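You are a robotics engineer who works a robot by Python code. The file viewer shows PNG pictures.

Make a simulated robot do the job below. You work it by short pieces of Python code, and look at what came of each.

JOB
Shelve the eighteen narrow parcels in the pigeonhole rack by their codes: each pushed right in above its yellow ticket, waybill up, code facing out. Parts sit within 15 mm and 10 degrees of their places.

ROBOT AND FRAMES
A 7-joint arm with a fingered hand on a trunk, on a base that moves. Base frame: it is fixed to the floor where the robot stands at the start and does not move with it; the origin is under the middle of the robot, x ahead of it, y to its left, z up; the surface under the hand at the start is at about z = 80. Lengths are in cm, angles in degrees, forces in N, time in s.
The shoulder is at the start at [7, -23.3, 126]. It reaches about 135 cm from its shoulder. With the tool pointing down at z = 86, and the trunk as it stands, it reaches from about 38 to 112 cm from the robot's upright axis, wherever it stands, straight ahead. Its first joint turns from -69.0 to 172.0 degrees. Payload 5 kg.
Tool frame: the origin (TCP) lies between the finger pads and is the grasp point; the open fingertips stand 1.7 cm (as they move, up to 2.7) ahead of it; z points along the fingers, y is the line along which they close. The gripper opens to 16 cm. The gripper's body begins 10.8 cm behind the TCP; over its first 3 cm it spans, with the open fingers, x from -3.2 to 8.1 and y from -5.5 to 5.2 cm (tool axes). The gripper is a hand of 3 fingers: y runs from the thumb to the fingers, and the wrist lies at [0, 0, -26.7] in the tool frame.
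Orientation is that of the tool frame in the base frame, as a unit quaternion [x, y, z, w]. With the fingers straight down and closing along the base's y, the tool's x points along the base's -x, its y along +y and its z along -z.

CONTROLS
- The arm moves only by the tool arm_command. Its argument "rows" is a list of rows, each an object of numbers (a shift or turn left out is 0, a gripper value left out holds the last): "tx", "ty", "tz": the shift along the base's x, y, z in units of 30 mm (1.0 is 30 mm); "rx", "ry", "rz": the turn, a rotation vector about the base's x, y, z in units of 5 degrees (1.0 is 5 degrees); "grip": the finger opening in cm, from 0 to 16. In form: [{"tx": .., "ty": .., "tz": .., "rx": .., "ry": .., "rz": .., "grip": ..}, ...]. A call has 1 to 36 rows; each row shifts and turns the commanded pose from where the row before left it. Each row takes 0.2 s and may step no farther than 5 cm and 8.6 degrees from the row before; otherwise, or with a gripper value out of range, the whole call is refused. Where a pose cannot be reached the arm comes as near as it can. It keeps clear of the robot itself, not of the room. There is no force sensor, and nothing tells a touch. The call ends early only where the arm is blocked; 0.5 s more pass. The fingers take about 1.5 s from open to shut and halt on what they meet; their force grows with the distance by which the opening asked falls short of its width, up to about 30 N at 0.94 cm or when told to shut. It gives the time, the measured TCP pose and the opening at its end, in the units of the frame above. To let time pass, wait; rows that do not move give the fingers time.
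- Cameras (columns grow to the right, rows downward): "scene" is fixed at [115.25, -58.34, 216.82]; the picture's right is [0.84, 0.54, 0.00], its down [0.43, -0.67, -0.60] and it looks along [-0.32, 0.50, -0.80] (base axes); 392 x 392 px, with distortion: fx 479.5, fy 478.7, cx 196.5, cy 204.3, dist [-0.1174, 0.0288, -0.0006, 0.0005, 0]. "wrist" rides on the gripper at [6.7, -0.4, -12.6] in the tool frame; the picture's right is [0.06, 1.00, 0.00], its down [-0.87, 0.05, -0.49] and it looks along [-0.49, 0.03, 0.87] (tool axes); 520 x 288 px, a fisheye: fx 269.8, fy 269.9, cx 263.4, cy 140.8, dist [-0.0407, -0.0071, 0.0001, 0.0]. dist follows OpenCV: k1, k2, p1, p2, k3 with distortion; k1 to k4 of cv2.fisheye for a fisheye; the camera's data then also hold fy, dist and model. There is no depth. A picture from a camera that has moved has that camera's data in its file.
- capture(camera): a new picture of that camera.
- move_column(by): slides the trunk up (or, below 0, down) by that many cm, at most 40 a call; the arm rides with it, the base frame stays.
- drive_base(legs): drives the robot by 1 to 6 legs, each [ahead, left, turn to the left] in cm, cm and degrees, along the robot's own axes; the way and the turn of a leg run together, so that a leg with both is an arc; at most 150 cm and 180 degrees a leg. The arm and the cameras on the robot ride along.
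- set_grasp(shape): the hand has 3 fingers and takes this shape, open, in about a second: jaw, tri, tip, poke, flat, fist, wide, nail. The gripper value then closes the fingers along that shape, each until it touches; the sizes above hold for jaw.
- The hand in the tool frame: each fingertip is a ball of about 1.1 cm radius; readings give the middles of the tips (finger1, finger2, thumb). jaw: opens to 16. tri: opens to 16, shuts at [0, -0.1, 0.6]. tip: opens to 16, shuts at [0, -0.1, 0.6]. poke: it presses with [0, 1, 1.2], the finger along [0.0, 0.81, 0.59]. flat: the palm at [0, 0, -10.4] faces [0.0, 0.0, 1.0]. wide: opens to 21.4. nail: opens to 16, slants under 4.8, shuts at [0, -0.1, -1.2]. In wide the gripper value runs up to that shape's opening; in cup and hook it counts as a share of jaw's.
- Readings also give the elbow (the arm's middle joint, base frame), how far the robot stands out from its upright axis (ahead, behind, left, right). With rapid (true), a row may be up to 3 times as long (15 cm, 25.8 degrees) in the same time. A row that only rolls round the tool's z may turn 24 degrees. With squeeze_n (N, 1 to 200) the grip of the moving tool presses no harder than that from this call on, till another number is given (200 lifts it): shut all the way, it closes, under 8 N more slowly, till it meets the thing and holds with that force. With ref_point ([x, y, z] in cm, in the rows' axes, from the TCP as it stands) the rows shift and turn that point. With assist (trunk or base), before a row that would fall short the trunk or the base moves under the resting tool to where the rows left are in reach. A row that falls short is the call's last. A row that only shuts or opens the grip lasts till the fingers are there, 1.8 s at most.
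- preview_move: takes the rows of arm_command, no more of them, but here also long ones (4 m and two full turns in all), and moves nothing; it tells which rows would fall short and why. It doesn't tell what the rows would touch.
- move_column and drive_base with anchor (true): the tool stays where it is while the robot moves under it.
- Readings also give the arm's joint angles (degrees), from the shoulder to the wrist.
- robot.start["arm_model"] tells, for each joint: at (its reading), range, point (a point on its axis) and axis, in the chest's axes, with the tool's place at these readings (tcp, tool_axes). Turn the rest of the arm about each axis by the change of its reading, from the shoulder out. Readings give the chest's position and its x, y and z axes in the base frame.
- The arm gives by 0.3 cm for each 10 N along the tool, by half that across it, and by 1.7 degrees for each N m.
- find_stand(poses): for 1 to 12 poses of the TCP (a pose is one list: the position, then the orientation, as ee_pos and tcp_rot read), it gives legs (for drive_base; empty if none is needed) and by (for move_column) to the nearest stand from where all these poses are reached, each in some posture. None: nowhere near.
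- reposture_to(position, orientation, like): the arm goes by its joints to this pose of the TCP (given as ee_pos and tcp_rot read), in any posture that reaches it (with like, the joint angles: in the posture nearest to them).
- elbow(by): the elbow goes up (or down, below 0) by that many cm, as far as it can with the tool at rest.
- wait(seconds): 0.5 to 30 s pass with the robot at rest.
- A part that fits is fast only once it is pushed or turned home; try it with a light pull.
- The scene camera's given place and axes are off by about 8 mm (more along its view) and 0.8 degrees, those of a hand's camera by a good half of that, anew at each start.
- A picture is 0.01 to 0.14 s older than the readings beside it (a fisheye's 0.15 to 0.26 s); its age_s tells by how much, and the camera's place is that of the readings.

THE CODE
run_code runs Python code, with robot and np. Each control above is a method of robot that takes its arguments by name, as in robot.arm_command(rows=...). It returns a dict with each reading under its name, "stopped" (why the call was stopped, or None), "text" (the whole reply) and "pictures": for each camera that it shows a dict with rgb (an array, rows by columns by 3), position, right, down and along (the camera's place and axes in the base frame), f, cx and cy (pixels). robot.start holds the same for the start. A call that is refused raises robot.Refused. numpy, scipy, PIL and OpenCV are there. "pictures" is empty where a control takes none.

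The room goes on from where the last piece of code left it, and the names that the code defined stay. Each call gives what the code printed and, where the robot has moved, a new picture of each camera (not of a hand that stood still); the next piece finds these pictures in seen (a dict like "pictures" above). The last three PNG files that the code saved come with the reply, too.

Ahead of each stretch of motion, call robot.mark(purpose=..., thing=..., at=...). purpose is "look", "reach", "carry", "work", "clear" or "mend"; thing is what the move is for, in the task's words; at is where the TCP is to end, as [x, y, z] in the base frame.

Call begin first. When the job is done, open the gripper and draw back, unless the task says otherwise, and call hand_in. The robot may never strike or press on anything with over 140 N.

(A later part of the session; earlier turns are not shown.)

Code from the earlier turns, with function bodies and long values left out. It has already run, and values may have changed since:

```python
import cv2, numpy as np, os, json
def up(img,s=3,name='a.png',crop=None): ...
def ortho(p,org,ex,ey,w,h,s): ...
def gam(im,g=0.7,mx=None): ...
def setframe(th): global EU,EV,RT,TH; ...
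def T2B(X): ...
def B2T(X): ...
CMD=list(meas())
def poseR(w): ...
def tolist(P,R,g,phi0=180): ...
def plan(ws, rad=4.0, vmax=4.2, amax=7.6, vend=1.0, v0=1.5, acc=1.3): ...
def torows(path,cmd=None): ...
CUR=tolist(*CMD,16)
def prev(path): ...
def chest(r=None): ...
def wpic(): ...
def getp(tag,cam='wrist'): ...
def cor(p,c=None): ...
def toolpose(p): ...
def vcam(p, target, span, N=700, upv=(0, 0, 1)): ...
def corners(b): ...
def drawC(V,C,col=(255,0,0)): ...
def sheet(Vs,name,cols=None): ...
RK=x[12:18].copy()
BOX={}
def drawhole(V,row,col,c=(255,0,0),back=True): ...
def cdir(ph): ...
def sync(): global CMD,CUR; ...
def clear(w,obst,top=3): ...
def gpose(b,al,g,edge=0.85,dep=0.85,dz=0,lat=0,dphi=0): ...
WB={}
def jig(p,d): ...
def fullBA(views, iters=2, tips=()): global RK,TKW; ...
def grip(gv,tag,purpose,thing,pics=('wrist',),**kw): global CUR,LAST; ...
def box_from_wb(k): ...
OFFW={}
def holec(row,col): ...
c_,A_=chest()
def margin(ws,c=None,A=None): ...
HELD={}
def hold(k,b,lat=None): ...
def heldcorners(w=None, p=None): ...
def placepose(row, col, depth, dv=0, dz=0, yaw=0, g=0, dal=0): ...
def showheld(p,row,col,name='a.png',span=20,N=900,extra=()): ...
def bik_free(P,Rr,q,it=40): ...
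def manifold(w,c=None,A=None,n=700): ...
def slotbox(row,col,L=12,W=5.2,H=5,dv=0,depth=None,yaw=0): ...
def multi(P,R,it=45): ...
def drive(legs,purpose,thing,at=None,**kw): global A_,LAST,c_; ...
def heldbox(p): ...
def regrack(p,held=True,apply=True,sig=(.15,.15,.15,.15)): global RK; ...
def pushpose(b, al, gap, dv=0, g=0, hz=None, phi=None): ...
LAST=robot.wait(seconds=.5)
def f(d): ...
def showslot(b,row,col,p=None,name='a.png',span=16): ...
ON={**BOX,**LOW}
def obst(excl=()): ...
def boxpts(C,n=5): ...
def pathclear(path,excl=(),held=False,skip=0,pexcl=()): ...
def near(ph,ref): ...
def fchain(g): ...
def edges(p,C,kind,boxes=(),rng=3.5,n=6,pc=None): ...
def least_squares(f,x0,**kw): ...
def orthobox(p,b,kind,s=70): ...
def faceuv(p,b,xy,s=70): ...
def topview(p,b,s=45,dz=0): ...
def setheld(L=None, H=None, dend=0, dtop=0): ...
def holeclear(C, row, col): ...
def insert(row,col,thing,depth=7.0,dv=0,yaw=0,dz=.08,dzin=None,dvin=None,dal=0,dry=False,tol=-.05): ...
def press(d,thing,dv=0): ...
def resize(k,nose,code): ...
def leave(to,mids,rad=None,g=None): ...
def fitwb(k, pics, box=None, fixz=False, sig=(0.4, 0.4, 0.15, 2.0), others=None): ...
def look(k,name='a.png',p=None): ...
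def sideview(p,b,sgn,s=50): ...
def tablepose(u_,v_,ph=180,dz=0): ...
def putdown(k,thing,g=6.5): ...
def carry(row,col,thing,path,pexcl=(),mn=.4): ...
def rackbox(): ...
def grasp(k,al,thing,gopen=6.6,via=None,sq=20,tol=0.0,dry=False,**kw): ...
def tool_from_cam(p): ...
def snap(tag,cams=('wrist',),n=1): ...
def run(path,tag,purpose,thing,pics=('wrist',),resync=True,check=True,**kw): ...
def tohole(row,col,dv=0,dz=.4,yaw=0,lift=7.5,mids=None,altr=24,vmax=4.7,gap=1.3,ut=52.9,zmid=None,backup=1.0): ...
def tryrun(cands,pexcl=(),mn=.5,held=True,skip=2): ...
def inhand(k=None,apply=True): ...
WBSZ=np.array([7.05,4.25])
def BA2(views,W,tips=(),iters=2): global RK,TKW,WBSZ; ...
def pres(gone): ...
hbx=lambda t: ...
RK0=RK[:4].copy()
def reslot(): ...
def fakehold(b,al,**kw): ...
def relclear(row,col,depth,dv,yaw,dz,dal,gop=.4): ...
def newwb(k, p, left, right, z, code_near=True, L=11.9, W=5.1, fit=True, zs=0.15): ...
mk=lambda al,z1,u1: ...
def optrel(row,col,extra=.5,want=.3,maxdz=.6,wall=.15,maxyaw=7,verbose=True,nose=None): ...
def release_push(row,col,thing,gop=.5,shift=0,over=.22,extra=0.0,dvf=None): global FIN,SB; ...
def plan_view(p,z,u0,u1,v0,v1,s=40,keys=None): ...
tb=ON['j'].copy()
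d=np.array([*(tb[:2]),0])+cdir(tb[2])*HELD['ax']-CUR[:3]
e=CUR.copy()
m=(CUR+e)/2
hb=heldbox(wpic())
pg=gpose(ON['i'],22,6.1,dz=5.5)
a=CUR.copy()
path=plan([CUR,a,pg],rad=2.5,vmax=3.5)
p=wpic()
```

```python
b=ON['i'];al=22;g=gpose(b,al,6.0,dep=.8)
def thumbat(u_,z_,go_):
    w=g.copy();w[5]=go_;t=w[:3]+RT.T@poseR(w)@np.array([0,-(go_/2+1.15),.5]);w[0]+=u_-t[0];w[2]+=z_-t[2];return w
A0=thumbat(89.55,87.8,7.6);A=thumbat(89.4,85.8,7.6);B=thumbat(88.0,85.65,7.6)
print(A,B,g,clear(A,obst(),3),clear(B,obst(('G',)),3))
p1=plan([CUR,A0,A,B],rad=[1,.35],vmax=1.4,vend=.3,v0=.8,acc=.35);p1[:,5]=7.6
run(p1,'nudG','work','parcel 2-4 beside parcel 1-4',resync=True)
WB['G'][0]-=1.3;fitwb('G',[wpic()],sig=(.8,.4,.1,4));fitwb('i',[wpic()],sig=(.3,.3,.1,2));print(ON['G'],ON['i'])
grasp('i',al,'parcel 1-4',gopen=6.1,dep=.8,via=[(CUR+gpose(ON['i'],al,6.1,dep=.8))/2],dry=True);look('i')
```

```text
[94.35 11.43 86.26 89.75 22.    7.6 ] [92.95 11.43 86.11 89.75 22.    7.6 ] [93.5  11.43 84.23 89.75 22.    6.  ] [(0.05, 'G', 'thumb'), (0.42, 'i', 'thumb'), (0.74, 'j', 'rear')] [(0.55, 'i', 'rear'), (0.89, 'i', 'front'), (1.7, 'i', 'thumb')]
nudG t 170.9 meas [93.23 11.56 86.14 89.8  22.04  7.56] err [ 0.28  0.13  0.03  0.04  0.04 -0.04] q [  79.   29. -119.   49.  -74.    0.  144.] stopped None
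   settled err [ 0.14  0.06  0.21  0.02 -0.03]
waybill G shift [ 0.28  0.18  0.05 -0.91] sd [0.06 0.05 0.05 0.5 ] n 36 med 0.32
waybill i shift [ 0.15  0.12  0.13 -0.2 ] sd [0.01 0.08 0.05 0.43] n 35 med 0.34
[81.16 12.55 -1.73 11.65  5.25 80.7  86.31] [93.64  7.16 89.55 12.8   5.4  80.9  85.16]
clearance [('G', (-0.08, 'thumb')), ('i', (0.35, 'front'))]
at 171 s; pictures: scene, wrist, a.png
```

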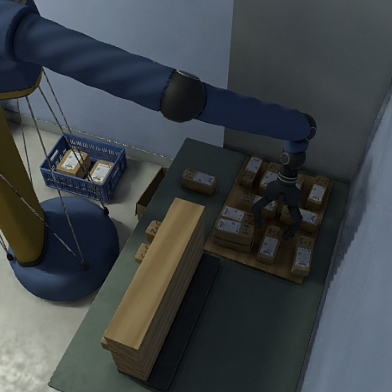

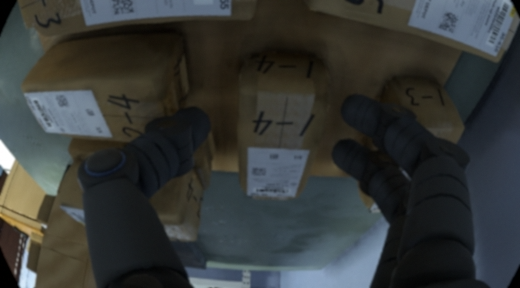

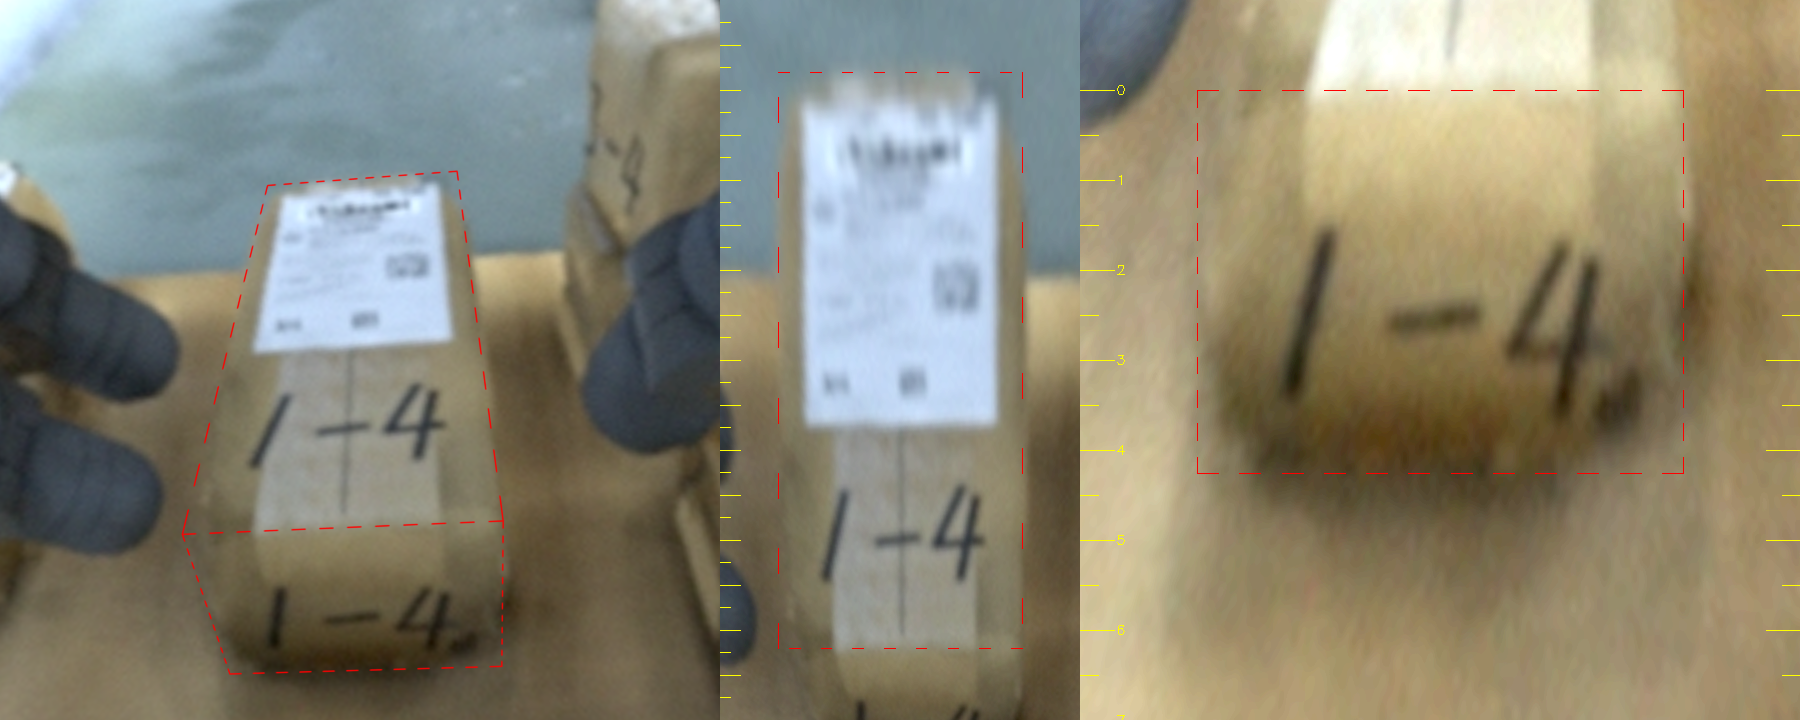

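```python
g=gpose(ON['i'],22,6.0,dep=.8,edge=1.1,lat=-.05);print(clear(g,obst(),3))
v1=CUR.copy();v1[:3]=g[:3]+[0,0,1.6];v1[5]=6.0
ON['i'][5]=80.95
def grasp(k,al,thing,gopen=6.6,via=None,sq=20,tol=0.0,dry=False,slow=False,**kw):
    b=ON[k];b[2]=near(b[2],CUR[3]);g=gpose(b,al,gopen,**kw);mid=g.copy();mid[2]+=2.8
    path=plan([CUR]+(via or [mid])+[g],rad=1.5,**(dict(vmax=.8,vend=.35,v0=.4,acc=.2) if slow else dict(vmax=2,vend=.45,v0=1,acc=.6)))
    if via is None or slow: path[:,5]=gopen
    cl=pathclear(path,pexcl=(k,))
    if dry: return path
    if cl<tol: raise RuntimeError('grip too tight')
    sh=g.copy();sh[5]=0;path=np.vstack([path,g,sh])
    r=run(path,'h'+k,'reach',thing,squeeze_n=sq);print(r['fingertips'])
    hold(k,b);ON.pop(k);CUR[5]=0;HELD['W']=r['opening']+.15
    if not 4.3<r['opening']<5.8 or abs(r['fingertips'][0][1]-r['fingertips'][1][1])>.45: raise RuntimeError('odd opening')
grasp('i',22,'parcel 1-4',gopen=6.0,dep=.8,edge=1.1,lat=-.05,via=[v1],slow=True,tol=-.1)
def topre(row,col,first,dv=0,dz=.5,yaw=0,als=(22,16,10),ut=50.3,zt=93,gap=1.2):
    pre=placepose(row,col,-gap,dv,dz,yaw);pre[3]=near(pre[3],180);out=[]
    for al in als:
        al=min(al,pre[4]);u1=min(ut,60.7-HELD['ax']-HELD['L']/2)
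        ws=[CUR]+[np.r_[f[:4],min(f[4],al+4),0] for f in first]+[[u1+1,7,zt,181,al,0]]
        if col>=3: ws.append([u1,pre[1]+9,(zt+2*pre[2])/3,180,(al+pre[4])/2,0])
        ws+=[[u1,pre[1]+.3,pre[2]+.1,pre[3],pre[4]-1,0],pre]
        ws[1][4]=first[0][4]
        out.append(plan(ws,rad=[3.5]+[7]*(len(ws)-4)+[2],vmax=4.7,amax=8.2))
    return out
a=CUR.copy();a[2]+=10;a[1]+=1.5;a[4]-=4
path=tryrun(topre(1,4,[a,[84,18,96,125,14],[62,14,95,175,18]],dv=.1,dz=.55),pexcl=('board',),mn=.5)
carry(1,4,'parcel 1-4',path,pexcl=('board',));inhand()
```

```text
[(0.12, 'G', 'thumb'), (0.25, 'i', 'thumb'), (0.35, 'i', 'front')]
clearance [('i', (0.0, 'rear')), ('G', (0.12, 'thumb'))]
hi t 173.1 meas [93.82 11.34 84.21 89.74 21.85  5.3 ] err [ 0.1   0.05 -0.14  0.19 -0.15  5.3 ] q [  77.   27. -119.   45.  -73.    2.  142.] stopped None
   settled err [-0.11 -0.07 -0.06  0.23 -0.04]
[[1.55, 3.79, 0.59], [-1.46, 3.67, 0.71], [0.0, -3.68, 0.41]]
{'k': 'i', 'al': np.float64(21.95660127246228), 'ax': np.float64(4.060425664766271), 'lat': 0.0, 'dz': np.float64(-3.342473378647881), 'L': np.float64(12.8), 'W': 5.35, 'H': np.float64(4.208538081184145), 'pitch': 0.0, 'dphi': 0.0} lat before -0.04587878672899202
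clearance [('2-1', (0.29, 'parcel')), ('1-1', (0.43, 'parcel')), ('H', (0.79, 'parcel')), ('rack', (1.2, 'parcel')), ('1-5', (2.04, 'parcel'))]
clearance [('1-1', (0.64, 'parcel')), ('H', (0.79, 'parcel')), ('2-1', (0.97, 'parcel')), ('rack', (1.2, 'parcel')), ('1-5', (2.04, 'parcel'))]
26 every row is in reach
fingertips at the last pose, as now bent (base frame): [[57.1, -14.5, 87.6], [59.8, -13.9, 88.7], [59.9, -21.5, 88.4]]
26 rows
clearance [('1-1', (0.64, 'parcel')), ('H', (0.79, 'parcel')), ('2-1', (0.97, 'parcel')), ('rack', (1.2, 'parcel')), ('1-5', (2.04, 'parcel'))]
pii t 179.5 meas [ 54.15 -29.58  88.69 180.02  21.68   5.26] err [ 0.34  0.06 -0.13 -0.32 -0.28  5.26] q [  67.  103. -126.  121.  -13.  -32.   24.] stopped None
   settled err [ 0.39  0.07 -0.13 -0.08 -0.24]
[[1.55, 3.79, 0.59], [-1.46, 3.67, 0.71], [0.0, -3.68, 0.41]]
rack shift [0.02 0.07 0.15 0.01 0.31] sd [0.09 0.02 0.03 0.15] n 2 med 0.18 -> [ 65.46 -25.95  84.09   0.35]
at grip: waybill along/lat/z/yaw [-0.05 -0.01  0.01  0.11] size [6.91 4.2 ] edges [8 8 7 8]
since grip: nose-down, yaw, dx,dy,dz [-0.47 -0.06  0.01  0.03 -0.09] edges [8 8 8 8]
in hand: yaw -0.17 lat at TCP 0.09 waybill centre [6.21 0.07 0.83] model top 0.87 model centre 6.16
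at 179 s; pictures: scene, wrist, a.png
```

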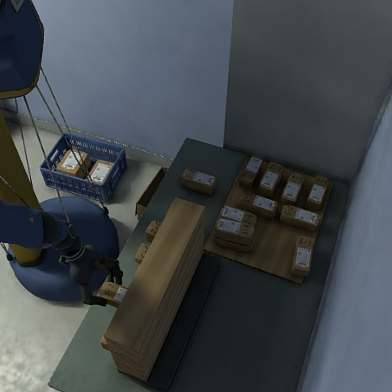

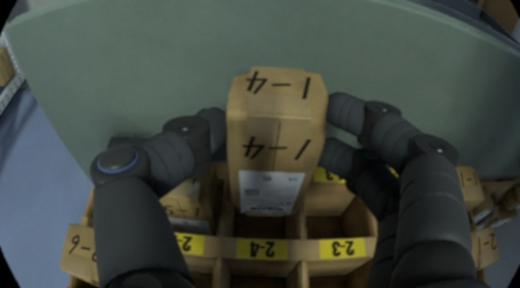

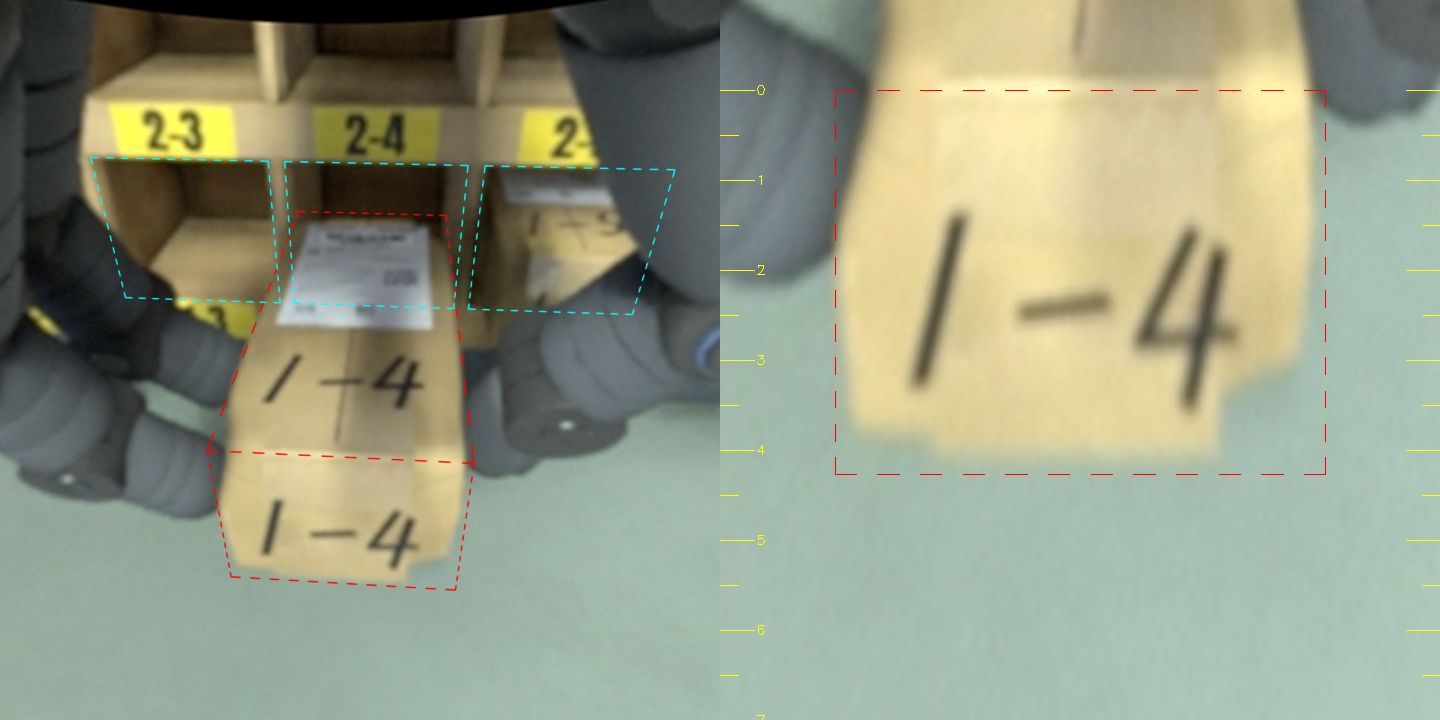

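```python
import inspect
rackbox();reslot()
o=optrel(1,4,extra=.55,nose=-0.4,wall=.2,want=.35)
p=insert(1,4,'parcel 1-4',dry=True,**o);print(len(p))
```

```text
1-4 depth 6.95 dv,yaw,dz,dal [ 0.47 -7.    0.59  0.5 ] nose -0.56 clear {'1-5': 0.22, 'rack': 0.41} gaps [0.14 0.26 0.59 1.16]
hole gaps L,R,floor,ceil [0.14 0.26 0.55 1.16]
clearance [('1-5', (0.35, 'thumb')), ('rack', (0.43, 'front')), ('3-3', (1.47, 'front')), ('table', (5.33, 'parcel'))]
open [(0.2, '1-5', 'thumb'), (0.4, 'rack', 'front'), (1.47, '3-3', 'front'), (1.76, '3-3', 'palm')]
7
at 179 s; pictures: none, as the robot has not moved
```

```python
insert(1,4,'parcel 1-4',**o)
p=wpic();V=vcam(p,heldcorners(p=p)[[0,1,4,5]].mean(0),22,720);drawC(V,heldcorners(p=p));drawhole(V,1,4,(0,255,255),False);sheet([V['rgb']],'a.png')
```

```text
hole gaps L,R,floor,ceil [0.14 0.26 0.55 1.16]
clearance [('1-5', (0.35, 'thumb')), ('rack', (0.43, 'front')), ('3-3', (1.47, 'front')), ('table', (5.33, 'parcel'))]
open [(0.2, '1-5', 'thumb'), (0.4, 'rack', 'front'), (1.47, '3-3', 'front'), (1.76, '3-3', 'palm')]
ini t 181.1 meas [ 61.62 -28.84  89.05 173.62  21.91   5.19] err [-0.27 -0.03 -0.02  0.1  -0.08  5.19] q [  69.   98. -120.  116.  -23.  -32.   37.] stopped None
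   settled err [-0.18 -0.02 -0.08  0.   -0.04]
at 181 s; pictures: scene, wrist, a.png
```

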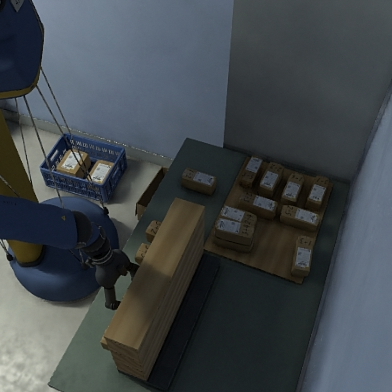

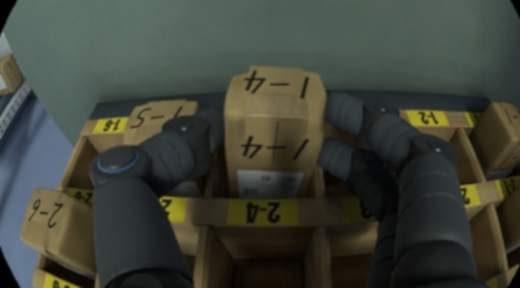

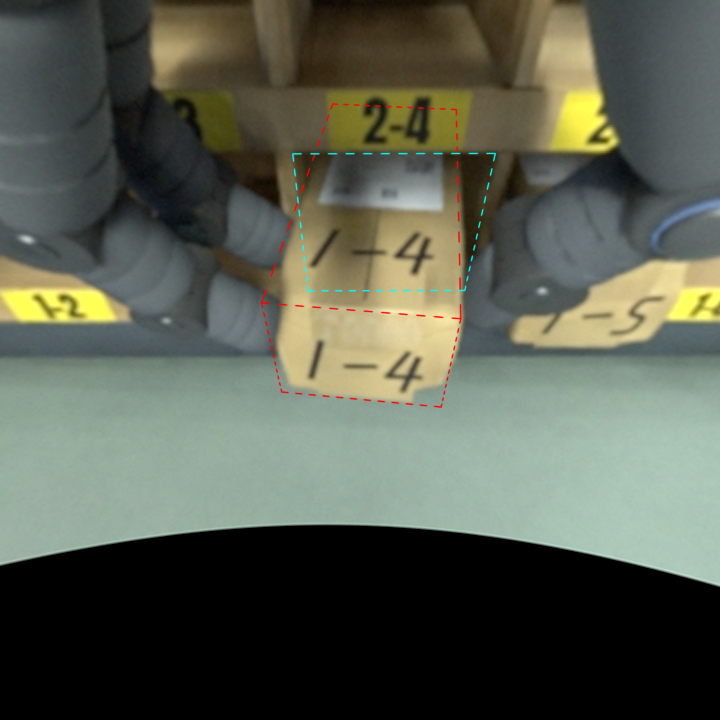

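```python
release_push(1,4,'parcel 1-4')
```

```text
depth 6.7 yaw -7.0 final dv -0.57 back (0.19, '1-5', 'thumb') push (2.08, '1-5', 'thumb')
reli t 183.9 meas [ 55.92 -32.67  87.2  180.25  21.92   5.88] err [-0.11 -0.08  0.01 -0.1  -0.07 -0.07] q [  64.  102. -124.  117.  -11.  -28.   23.] stopped None
   settled err [-0.09  0.06  0.01 -0.13 -0.06]
pui t 185.4 meas [ 58.29 -34.23  87.16 180.5   21.93   5.95] err [-0.33 -0.06 -0.03  0.15 -0.06  0.  ] q [  64.  102. -122.  114.  -13.  -25.   23.] stopped None
   settled err [-0.26  0.03 -0.02  0.12 -0.16]
give [-0.18 -0.03 -0.03  0.25 -0.1 ] [[1.48, 4.01, 0.57], [-1.53, 4.09, 0.56], [0.03, -4.23, 0.48]]
at 185 s; pictures: scene, wrist, a.png
```

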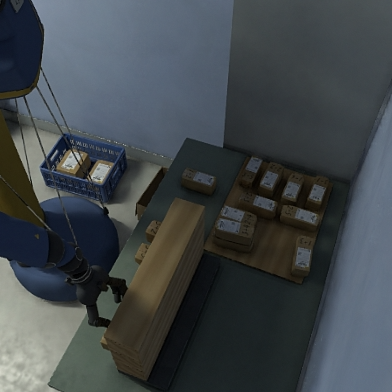

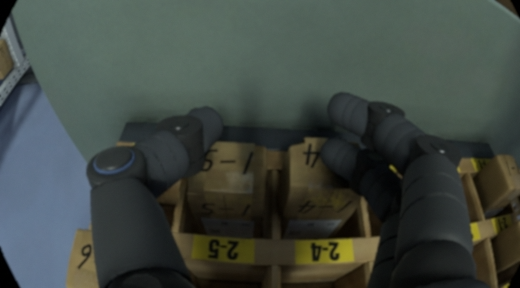

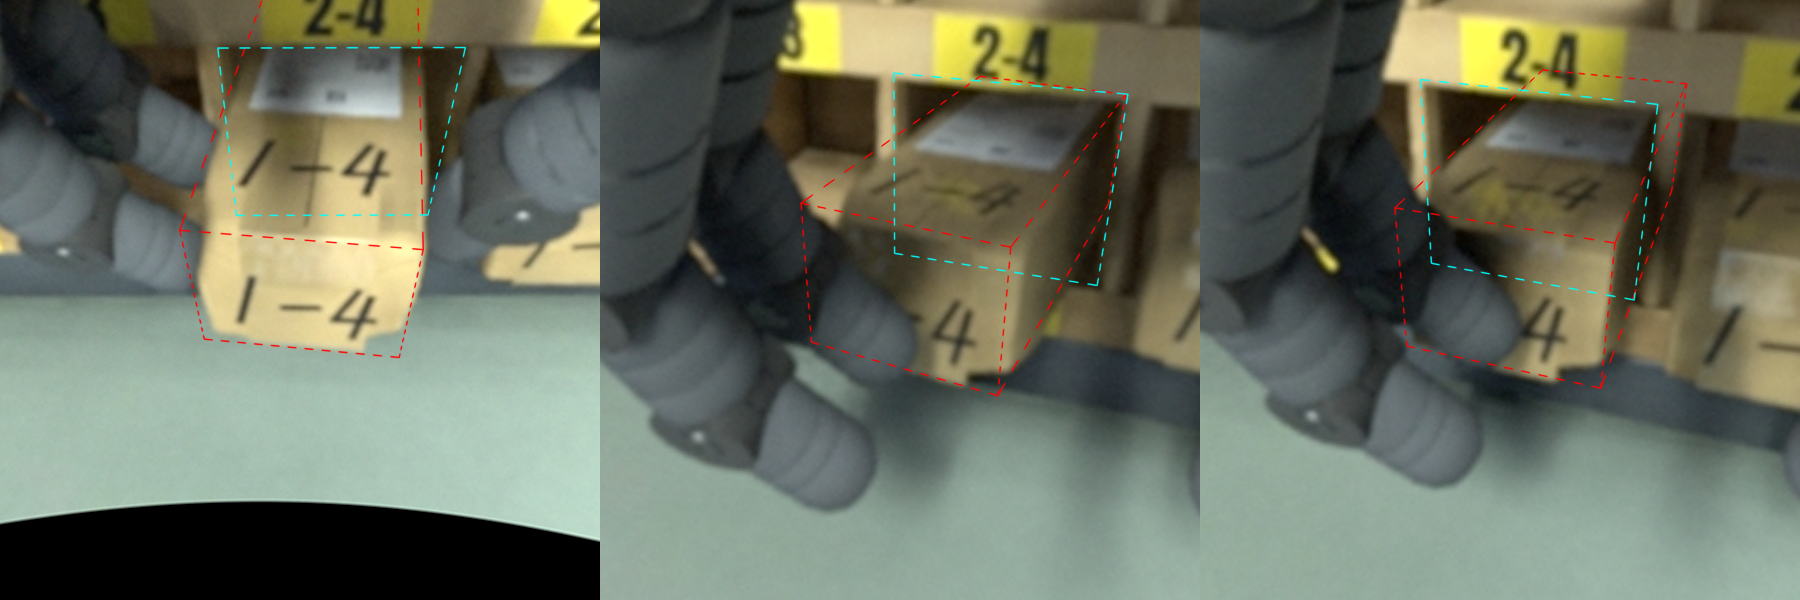

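```python
RK[:4]=RK0;rackbox();reslot()
for k,b in ON.items(): print(k,b)
print(CUR)
for t in ['prei','prej','hi','pii']:
    try:
        p=getp(t);P,R=toolpose(p);print(t,tolist(P,R,0,90))
    except Exception as e: print(t,e)
b=ON['j'];
for al in (16,22,28):
    g=gpose(b,al,6.6);print(al,g,clear(g,obst(('j',))), margin([g,gpose(b,al,6.6,dz=5.5)]))
```

```text
A [ 78.74  35.08 -93.49  12.65   5.25  80.7   85.05]
G [81.16 12.55 -1.73 11.65  5.25 80.7  86.31]
H [81.82  4.79  6.1  11.75  5.1  85.35 90.3 ]
b [86.65 33.78 84.74 12.    5.   80.9  85.8 ]
c [ 95.26  32.75 -95.46  12.     5.    80.9   85.  ]
d [103.83  34.38 -93.88  12.     5.    80.9   85.45]
e [ 85.73  20.87 176.87  12.     5.    80.9   85.75]
f [100.45  21.21 180.6   12.     5.    80.9   85.8 ]
h [82.17  4.73  4.98 12.    5.   80.9  85.35]
B [ 62.01  24.01 178.98  11.6    5.03  80.1   85.4 ]
j [104.41   9.32  93.43  12.75   5.1   80.9   86.1 ]
[ 58.62 -34.17  87.19 180.35  21.99   5.95]
prei [93.28 11.28 89.94 89.21 22.28  0.  ]
prej [100.87  14.24  90.69  98.64  17.93   0.  ]
hi [93.61 11.22 84.29 89.78 21.96  0.  ]
pii [ 54.2  -29.57  88.7  180.25  21.72   0.  ]
16 [104.16  13.56  85.41  93.43  16.     6.6 ] [(2.32, 'wall', 'front'), (2.5, 'wall', 'rear'), (2.84, 'board', 'rear')] (array([19.45, 17.59]), array([[ 55.97,  19.87, -14.68,  21.45, -41.02, -78.46,  56.4 ],
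       [ 60.85,  21.53, -19.32,  19.59, -60.73, -76.8 ,  74.82]]), array([[[  6.56, -14.54,   0.07],
        [  6.56, -23.34,   0.07],
        [ 19.72, -29.07,  -8.75],
        [ 52.74, -41.53, -26.48],
        [ 91.98, -52.57, -38.8 ],
        [ 99.56, -48.56, -42.73],
        [ 98.93, -49.97, -48.  ]],

       [[  6.56, -14.54,   0.07],
        [  6.56, -23.34,   0.07],
        [ 20.28, -29.52,  -7.52],
        [ 54.4 , -42.79, -22.33],
        [ 93.96, -54.64, -32.7 ],
        [ 99.54, -48.54, -37.23],
        [ 98.91, -49.94, -42.5 ]]]), array([0., 0.]))
22 [104.15  13.67  85.24  93.43  22.     6.6 ] [(2.37, 'wall', 'front'), (2.53, 'wall', 'rear'), (2.57, 'board', 'rear')] (array([19.04, 18.6 ]), array([[ 56.  ,  18.16, -18.42,  21.04, -30.91, -81.65,  49.68],
       [ 59.97,  19.91, -20.06,  20.6 , -53.05, -82.64,  69.43]]), array([[[  6.56, -14.54,   0.07],
        [  6.56, -23.34,   0.07],
        [ 19.86, -28.59,  -8.84],
        [ 53.2 , -39.72, -26.85],
        [ 92.66, -48.97, -39.89],
        [100.74, -46.08, -43.82],
        [ 99.87, -47.98, -48.9 ]],

       [[  6.56, -14.54,   0.07],
        [  6.56, -23.34,   0.07],
        [ 20.3 , -29.08,  -7.81],
        [ 54.51, -41.25, -23.34],
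        [ 94.45, -51.55, -33.91],
        [100.72, -46.06, -38.32],
        [ 99.86, -47.95, -43.4 ]]]), array([0., 0.]))
28 [104.14  13.79  85.08  93.43  28.     6.6 ] [(2.32, 'board', 'rear'), (2.41, 'wall', 'front'), (2.56, 'board', 'thumb')] (array([17.01, 18.79]), array([[ 56.42,  15.83, -22.93,  19.01, -15.5 , -83.71,  38.14],
       [ 59.49,  18.34, -22.99,  20.79, -43.6 , -86.63,  62.78]]), array([[[  6.56, -14.54,   0.07],
        [  6.56, -23.34,   0.07],
        [ 20.1 , -27.94,  -8.85],
        [ 53.92, -37.25, -26.98],
        [ 93.23, -44.7 , -41.57],
        [101.88, -43.69, -45.18],
        [100.79, -46.06, -50.01]],

       [[  6.56, -14.54,   0.07],
        [  6.56, -23.34,   0.07],
        [ 20.37, -28.64,  -8.  ],
        [ 54.74, -39.61, -24.07],
        [ 94.9 , -48.24, -35.25],
        [101.86, -43.67, -39.68],
        [100.78, -46.03, -44.51]]]), array([0., 0.]))
at 185 s; pictures: none, as the robot has not moved
```

```python
H0=dict(HELD)
for al in (22,26):
    fakehold(ON['j'],al);optrel(1,3,extra=.55,nose=-.5,wall=.2,want=.35)
HELD.clear();HELD.update(H0)
to=gpose(ON['j'],22,6.6,dz=5.5)
mids=[[51,-22,91,180,22,6.6],[51.5,6,96,172,20,6.6],[78,15,100,125,22,6.6]]
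path=leave(to,[np.array(m,float) for m in mids]);print(len(path));pathclear(path[1:]);prev(path)
```

```text
1-3 depth 6.92 dv,yaw,dz,dal [ 0.19 -4.53  0.05 -0.05] nose -0.48 clear {'1-4': 0.35, 'rack': 0.79} gaps [0.63 0.45 0.04 0.77]
1-3 depth 6.92 dv,yaw,dz,dal [ 0.22 -4.71  0.06 -0.  ] nose -0.47 clear {'1-4': 0.36, 'rack': 0.86} gaps [0.59 0.46 0.06 0.76]
24
clearance [('1-4', (1.53, 'front')), ('wall', (2.37, 'front')), ('j', (2.86, 'rear')), ('1-5', (3.82, 'thumb')), ('f', (4.79, 'rear'))]
24 rows: would fall short: row 23, 24 (row 23: joint 3 at its end (1 is at the shoulder); short by 0.6 cm and 1.0 degrees; another posture of the arm reaches the last pose; with assist the robot looks for a place from which the rows are in reach)
fingertips at the last pose, as now bent (base frame): [[102.6, 36.8, 89.7], [103.4, 34.1, 90.8], [95.0, 33.4, 90.3]]
at 185 s; pictures: scene, wrist
```

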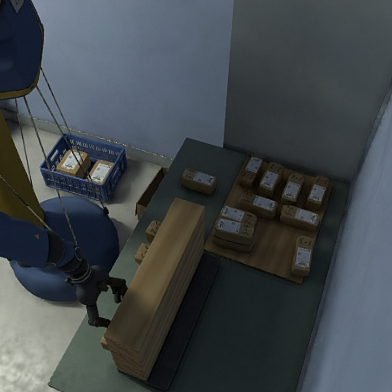

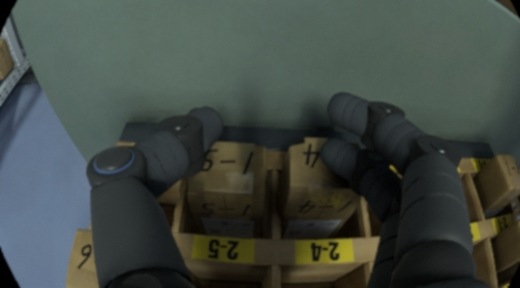

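```python
for al in (14,18,22,26):
  for m3 in ([78,15,100,125,al,6.6],[85,18,97,110,al,6.6]):
    to=gpose(ON['j'],al,6.6,dz=5.5);g=gpose(ON['j'],al,6.6)
    mids=[[51,-22,91,180,22,6.6],[51.5,6,96,172,20,6.6],m3]
    path=leave(to,[np.array(m,float) for m in mids]);path2=np.vstack([path,(to+g)/2,g])
    rows,_=torows(path2);o=robot.preview_move(rows=rows);print(al,m3,len(rows),o['text'][:200].split('\n')[0])
```

```text
14 [78, 15, 100, 125, 14, 6.6] 26 would fall short: row 25, 26 (row 25: joint 3 at its end (1 is at the shoulder); short by 0.8 cm and 0.0 degrees; another posture of the arm reaches the last pose; with assist the robot looks for a pl
14 [85, 18, 97, 110, 14, 6.6] 26 would fall short: row 25, 26 (row 25: joint 3 at its end (1 is at the shoulder); short by 1.0 cm and 0.0 degrees; another posture of the arm reaches the last pose; with assist the robot looks for a pl
18 [78, 15, 100, 125, 18, 6.6] 26 would fall short: row 24, 25, 26 (row 24: joint 3 at its end (1 is at the shoulder); short by 0.7 cm and 1.0 degrees; another posture of the arm reaches the last pose; with assist the robot looks for 
18 [85, 18, 97, 110, 18, 6.6] 26 would fall short: row 24, 25, 26 (row 24: joint 3 at its end (1 is at the shoulder); short by 0.8 cm and 1.0 degrees; another posture of the arm reaches the last pose; with assist the robot looks for 
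22 [78, 15, 100, 125, 22, 6.6] 26 would fall short: row 23, 24, 25, 26 (row 23: joint 3 at its end (1 is at the shoulder); short by 0.6 cm and 1.0 degrees; another posture of the arm reaches the last pose; with assist the robot looks 
22 [85, 18, 97, 110, 22, 6.6] 26 would fall short: row 23, 24, 25, 26 (row 23: joint 3 at its end (1 is at the shoulder); short by 0.8 cm and 1.0 degrees; another posture of the arm reaches the last pose; with assist the robot looks 
26 [78, 15, 100, 125, 26, 6.6] 26 would fall short: row 23, 24, 25, 26 (row 23: joint 3 at its end (1 is at the shoulder); short by 1.5 cm and 2.0 degrees; another posture of the arm reaches the last pose; with assist the robot looks 
26 [85, 18, 97, 110, 26, 6.6] 26 would fall short: row 23, 24, 25, 26 (row 23: joint 3 at its end (1 is at the shoulder); short by 1.9 cm and 1.0 degrees; another posture of the arm reaches the last pose; with assist the robot looks
at 185 s; pictures: scene, wrist
```

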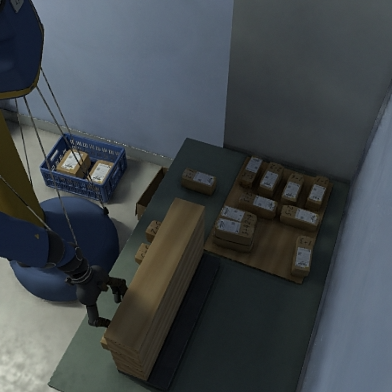

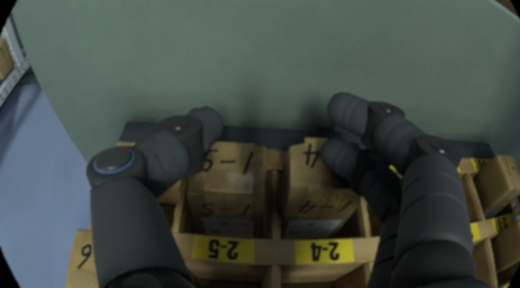

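```python
print([ (j['at'],j['range']) for j in robot.start['arm_model']['joints']] if 'joints' in robot.start['arm_model'] else robot.start['arm_model'])
al=22
for dzz in (5,8,12,16):
    to=gpose(ON['j'],al,6.6,dz=5.5+dzz);g=gpose(ON['j'],al,6.6,dz=dzz)
    mids=[[51,-22,91,180,22,6.6],[51.5,6,97,172,20,6.6],[78,15,97+dzz*.6,125,al,6.6]]
    path=leave(to,[np.array(m,float) for m in mids]);path2=np.vstack([path,(to+g)/2,g])
    rows,_=torows(path2);o=robot.preview_move(rows=rows);print(dzz,len(rows),o['text'][:260].split('\n')[0])
```

```text
{'at': [133.56, -14.16, -89.97, 94.33, -73.32, 40.68, 114.71], 'range': [[-66.0, 170.0], [-23.0, 147.0], [-147.0, 147.0], [2.0, 144.0], [-84.0, 84.0], [-115.0, 115.0], [-172.0, 172.0]], 'point': [[6.56, -14.54, 0.07], [6.56, -23.34, 0.07], [18.36, -19.22, 11.37], [45.22, -5.95, 37.1], [38.07, 35.47, 30.3], [43.7, 38.04, 23.18], [43.73, 38.05, 17.69]], 'axis': [[0.0, -1.0, -0.0001], [0.6917, 0.0001, -0.7222], [0.7003, 0.2445, 0.6707], [-0.6916, -0.0006, 0.7223], [0.6849, 0.317, 0.656], [-0.4182, 0.9083, -0.0022], [0.0059, 0.0003, -1.0]], 'slides': [False, False, False, False, False, False, False], 'tcp': [43.85, 38.05, -3.49], 'tool_axes': [[-1.0, -0.0003, -0.0059], [-0.0003, 1.0, 0.0003], [0.0059, 0.0003, -1.0]]}
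5 26 would fall short: row 24, 25, 26 (row 24: joint 3 at its end (1 is at the shoulder); short by 0.5 cm and 0.0 degrees; another posture of the arm reaches the last pose; with assist the robot looks for a place from which the rows are in reach)
8 26 would fall short: row 25, 26 (row 25: joint 3 at its end (1 is at the shoulder); short by 1.0 cm and 0.0 degrees; another posture of the arm reaches the last pose; with assist the robot looks for a place from which the rows are in reach)
12 26 every row is in reach
16 26 every row is in reach
at 185 s; pictures: scene, wrist
```

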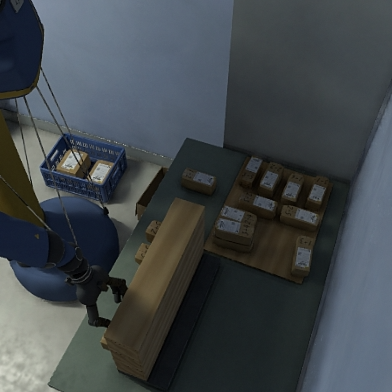

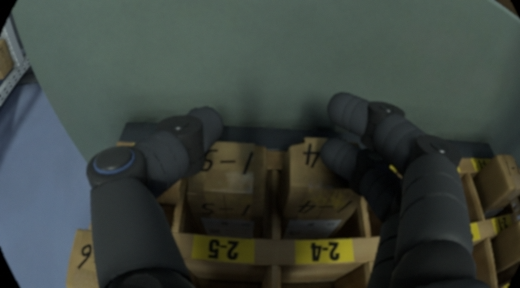

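```python
def column(by,purpose,thing,tag=None,**kw):
    global LAST,c_,A_
    robot.mark(purpose=purpose,thing=thing,at=[float(a) for a in (CMD[0]+[0,0,0 if kw.get('anchor') else by])])
    LAST=robot.move_column(by=by,**kw);print('t',LAST['t'],LAST['stopped'],LAST['chest position'],np.round(LAST['joint angles']))
    if tag: snap(tag,('wrist',))
    sync();c_,A_=chest();print(CUR)
al=22;dzz=15
to=gpose(ON['j'],al,6.6,dz=5.5+dzz);g=gpose(ON['j'],al,6.6,dz=dzz)
mids=[[51,-22,91,180,22,6.6],[51.5,6,97,172,20,6.6],[78,15,97+dzz*.6,125,al,6.6]]
path=leave(to,[np.array(m,float) for m in mids]);print(pathclear(path[1:]))
run(path,'wayj2','reach','parcel 1-3')
print(B2T(np.array(LAST['elbow'])))
column(-dzz,'reach','parcel 1-3','prej2')
print(B2T(np.array(LAST['elbow'])))
look('j')
```

```text
clearance [('1-4', (1.53, 'front')), ('wall', (2.37, 'front')), ('1-5', (3.82, 'thumb')), ('table', (5.59, 'rear')), ('2-1', (7.46, 'front'))]
1.53
wayj2 t 190.6 meas [104.4   13.79 106.01  93.22  21.85   6.47] err [ 0.25  0.12  0.27 -0.21 -0.15 -0.13] q [  89.   20. -131.   29.  -81.   18.  126.] stopped None
   settled err [ 0.17  0.14  0.31 -0.32 -0.12]
[ 64.82  10.41 151.1 ]
t 192.9 None [-9.68, 14.04, 139.14] [  89.   20. -132.   29.  -81.   18.  126.]
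[104.25  13.86  90.91  93.27  21.96   6.6 ]
[ 64.86  10.38 135.86]
at 193 s; pictures: scene, wrist, a.png
```

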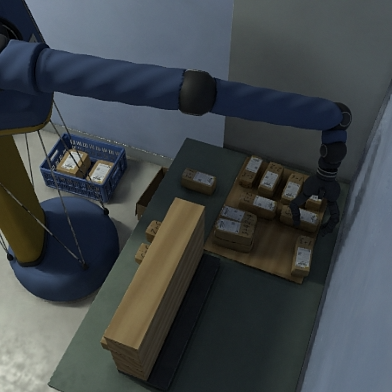

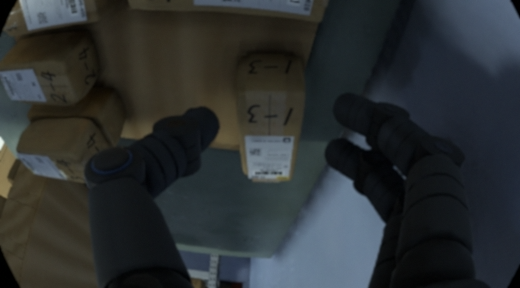

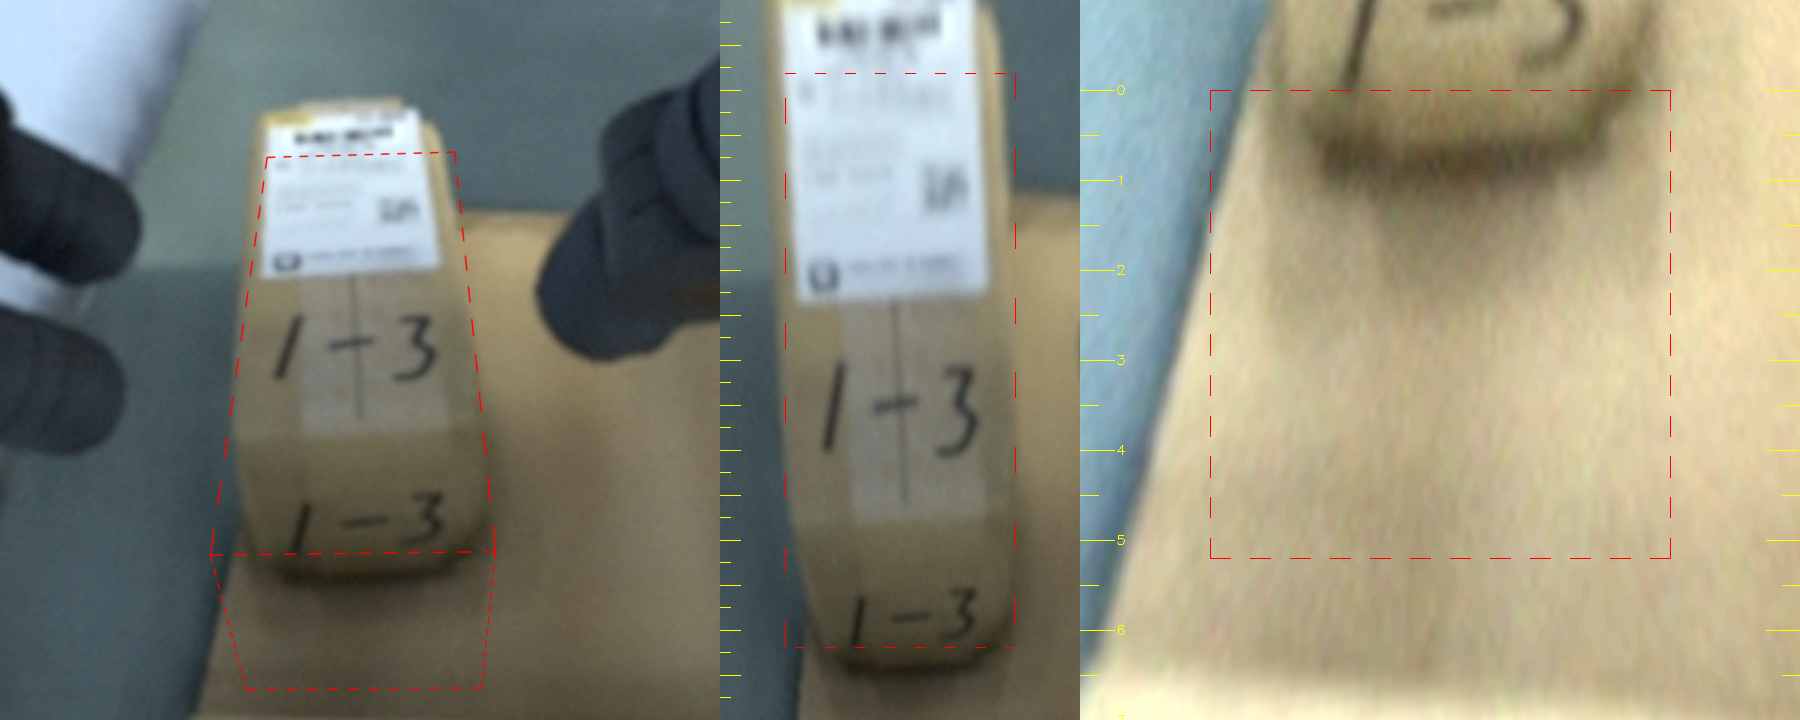

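```python
up(gam(wpic()['rgb'][::-1,::-1]),3,'w.png');print(WB['j'],OFFW.get('j'))
```

```text
[104.53   7.3   86.1   93.43   6.97   4.19] 2.025
at 193 s; pictures: w.png
```

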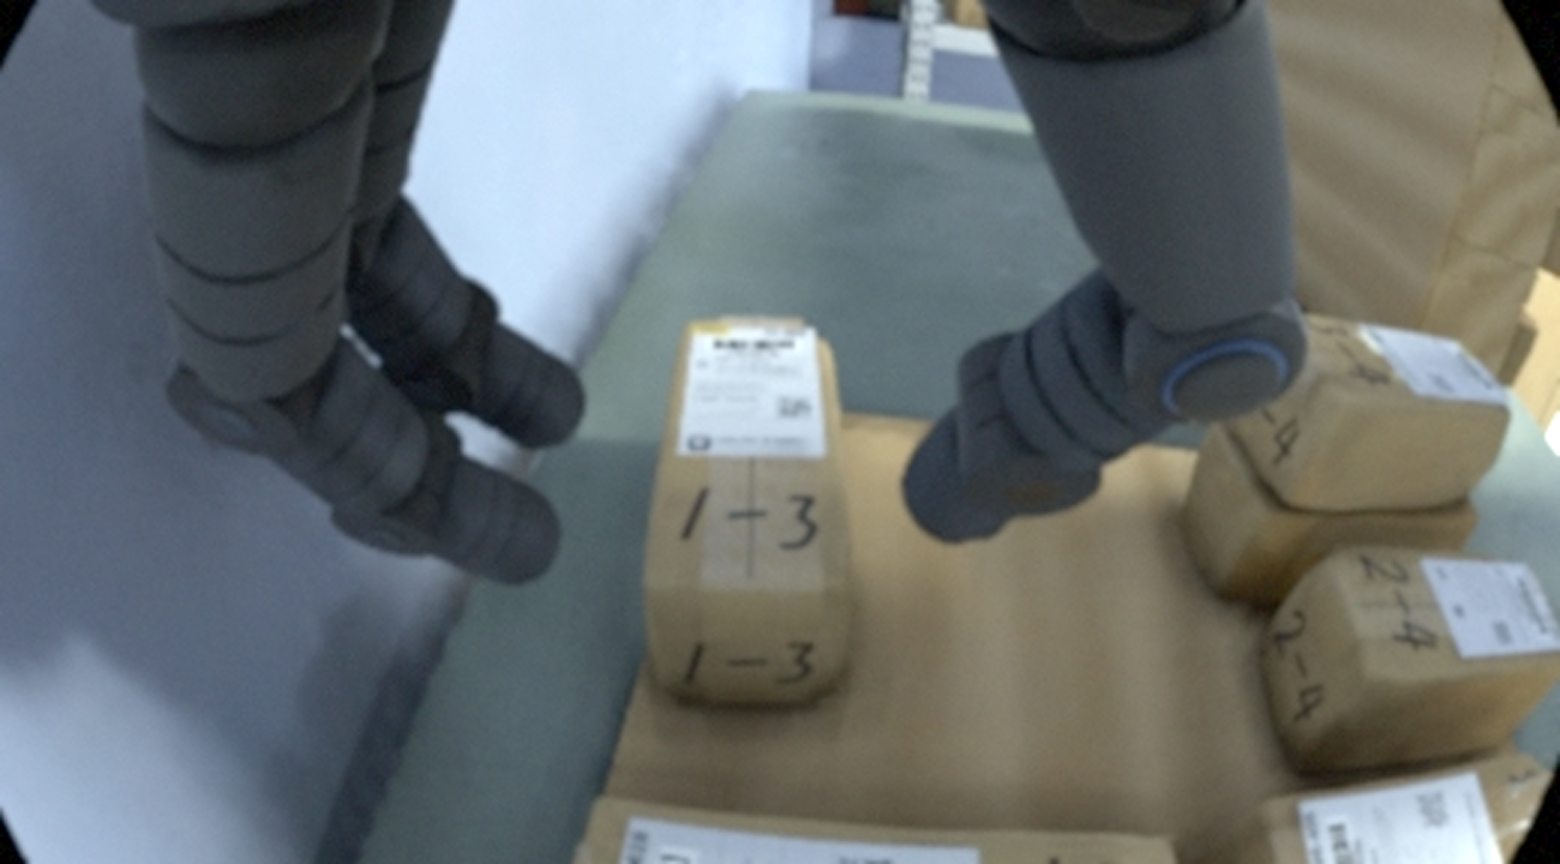

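```python
old=ON['j'].copy()
newwb('j',wpic(),(677,456),(827,458),86.1,L=12.75,W=5.1,fit=False)
OFFW['j']=2.025
fitwb('j',[getp('prej2'),getp('wayj2')],sig=(.5,.5,.3,4));print(ON['j'],old)
a=plan_view(getp('wayj2'),86.1,72,112,-4,42,s=20);b=plan_view(getp('prej2'),86.1,72,112,-4,42,s=20);sheet([a,b],'b.png');look('j')
```

```text
j width 4.25 phi 96.9
[104.79   6.61  96.92  12.75   5.1   80.9   86.1 ]
waybill j shift [ 0.09 -0.25 -0.13  0.22] sd [0.02 0.05 0.05 0.57] n 68 med 0.74
[104.88   6.28  97.14  12.75   5.1   80.9   85.97] [104.41   9.32  93.43  12.75   5.1   80.9   86.1 ]
at 193 s; pictures: b.png, a.png
```

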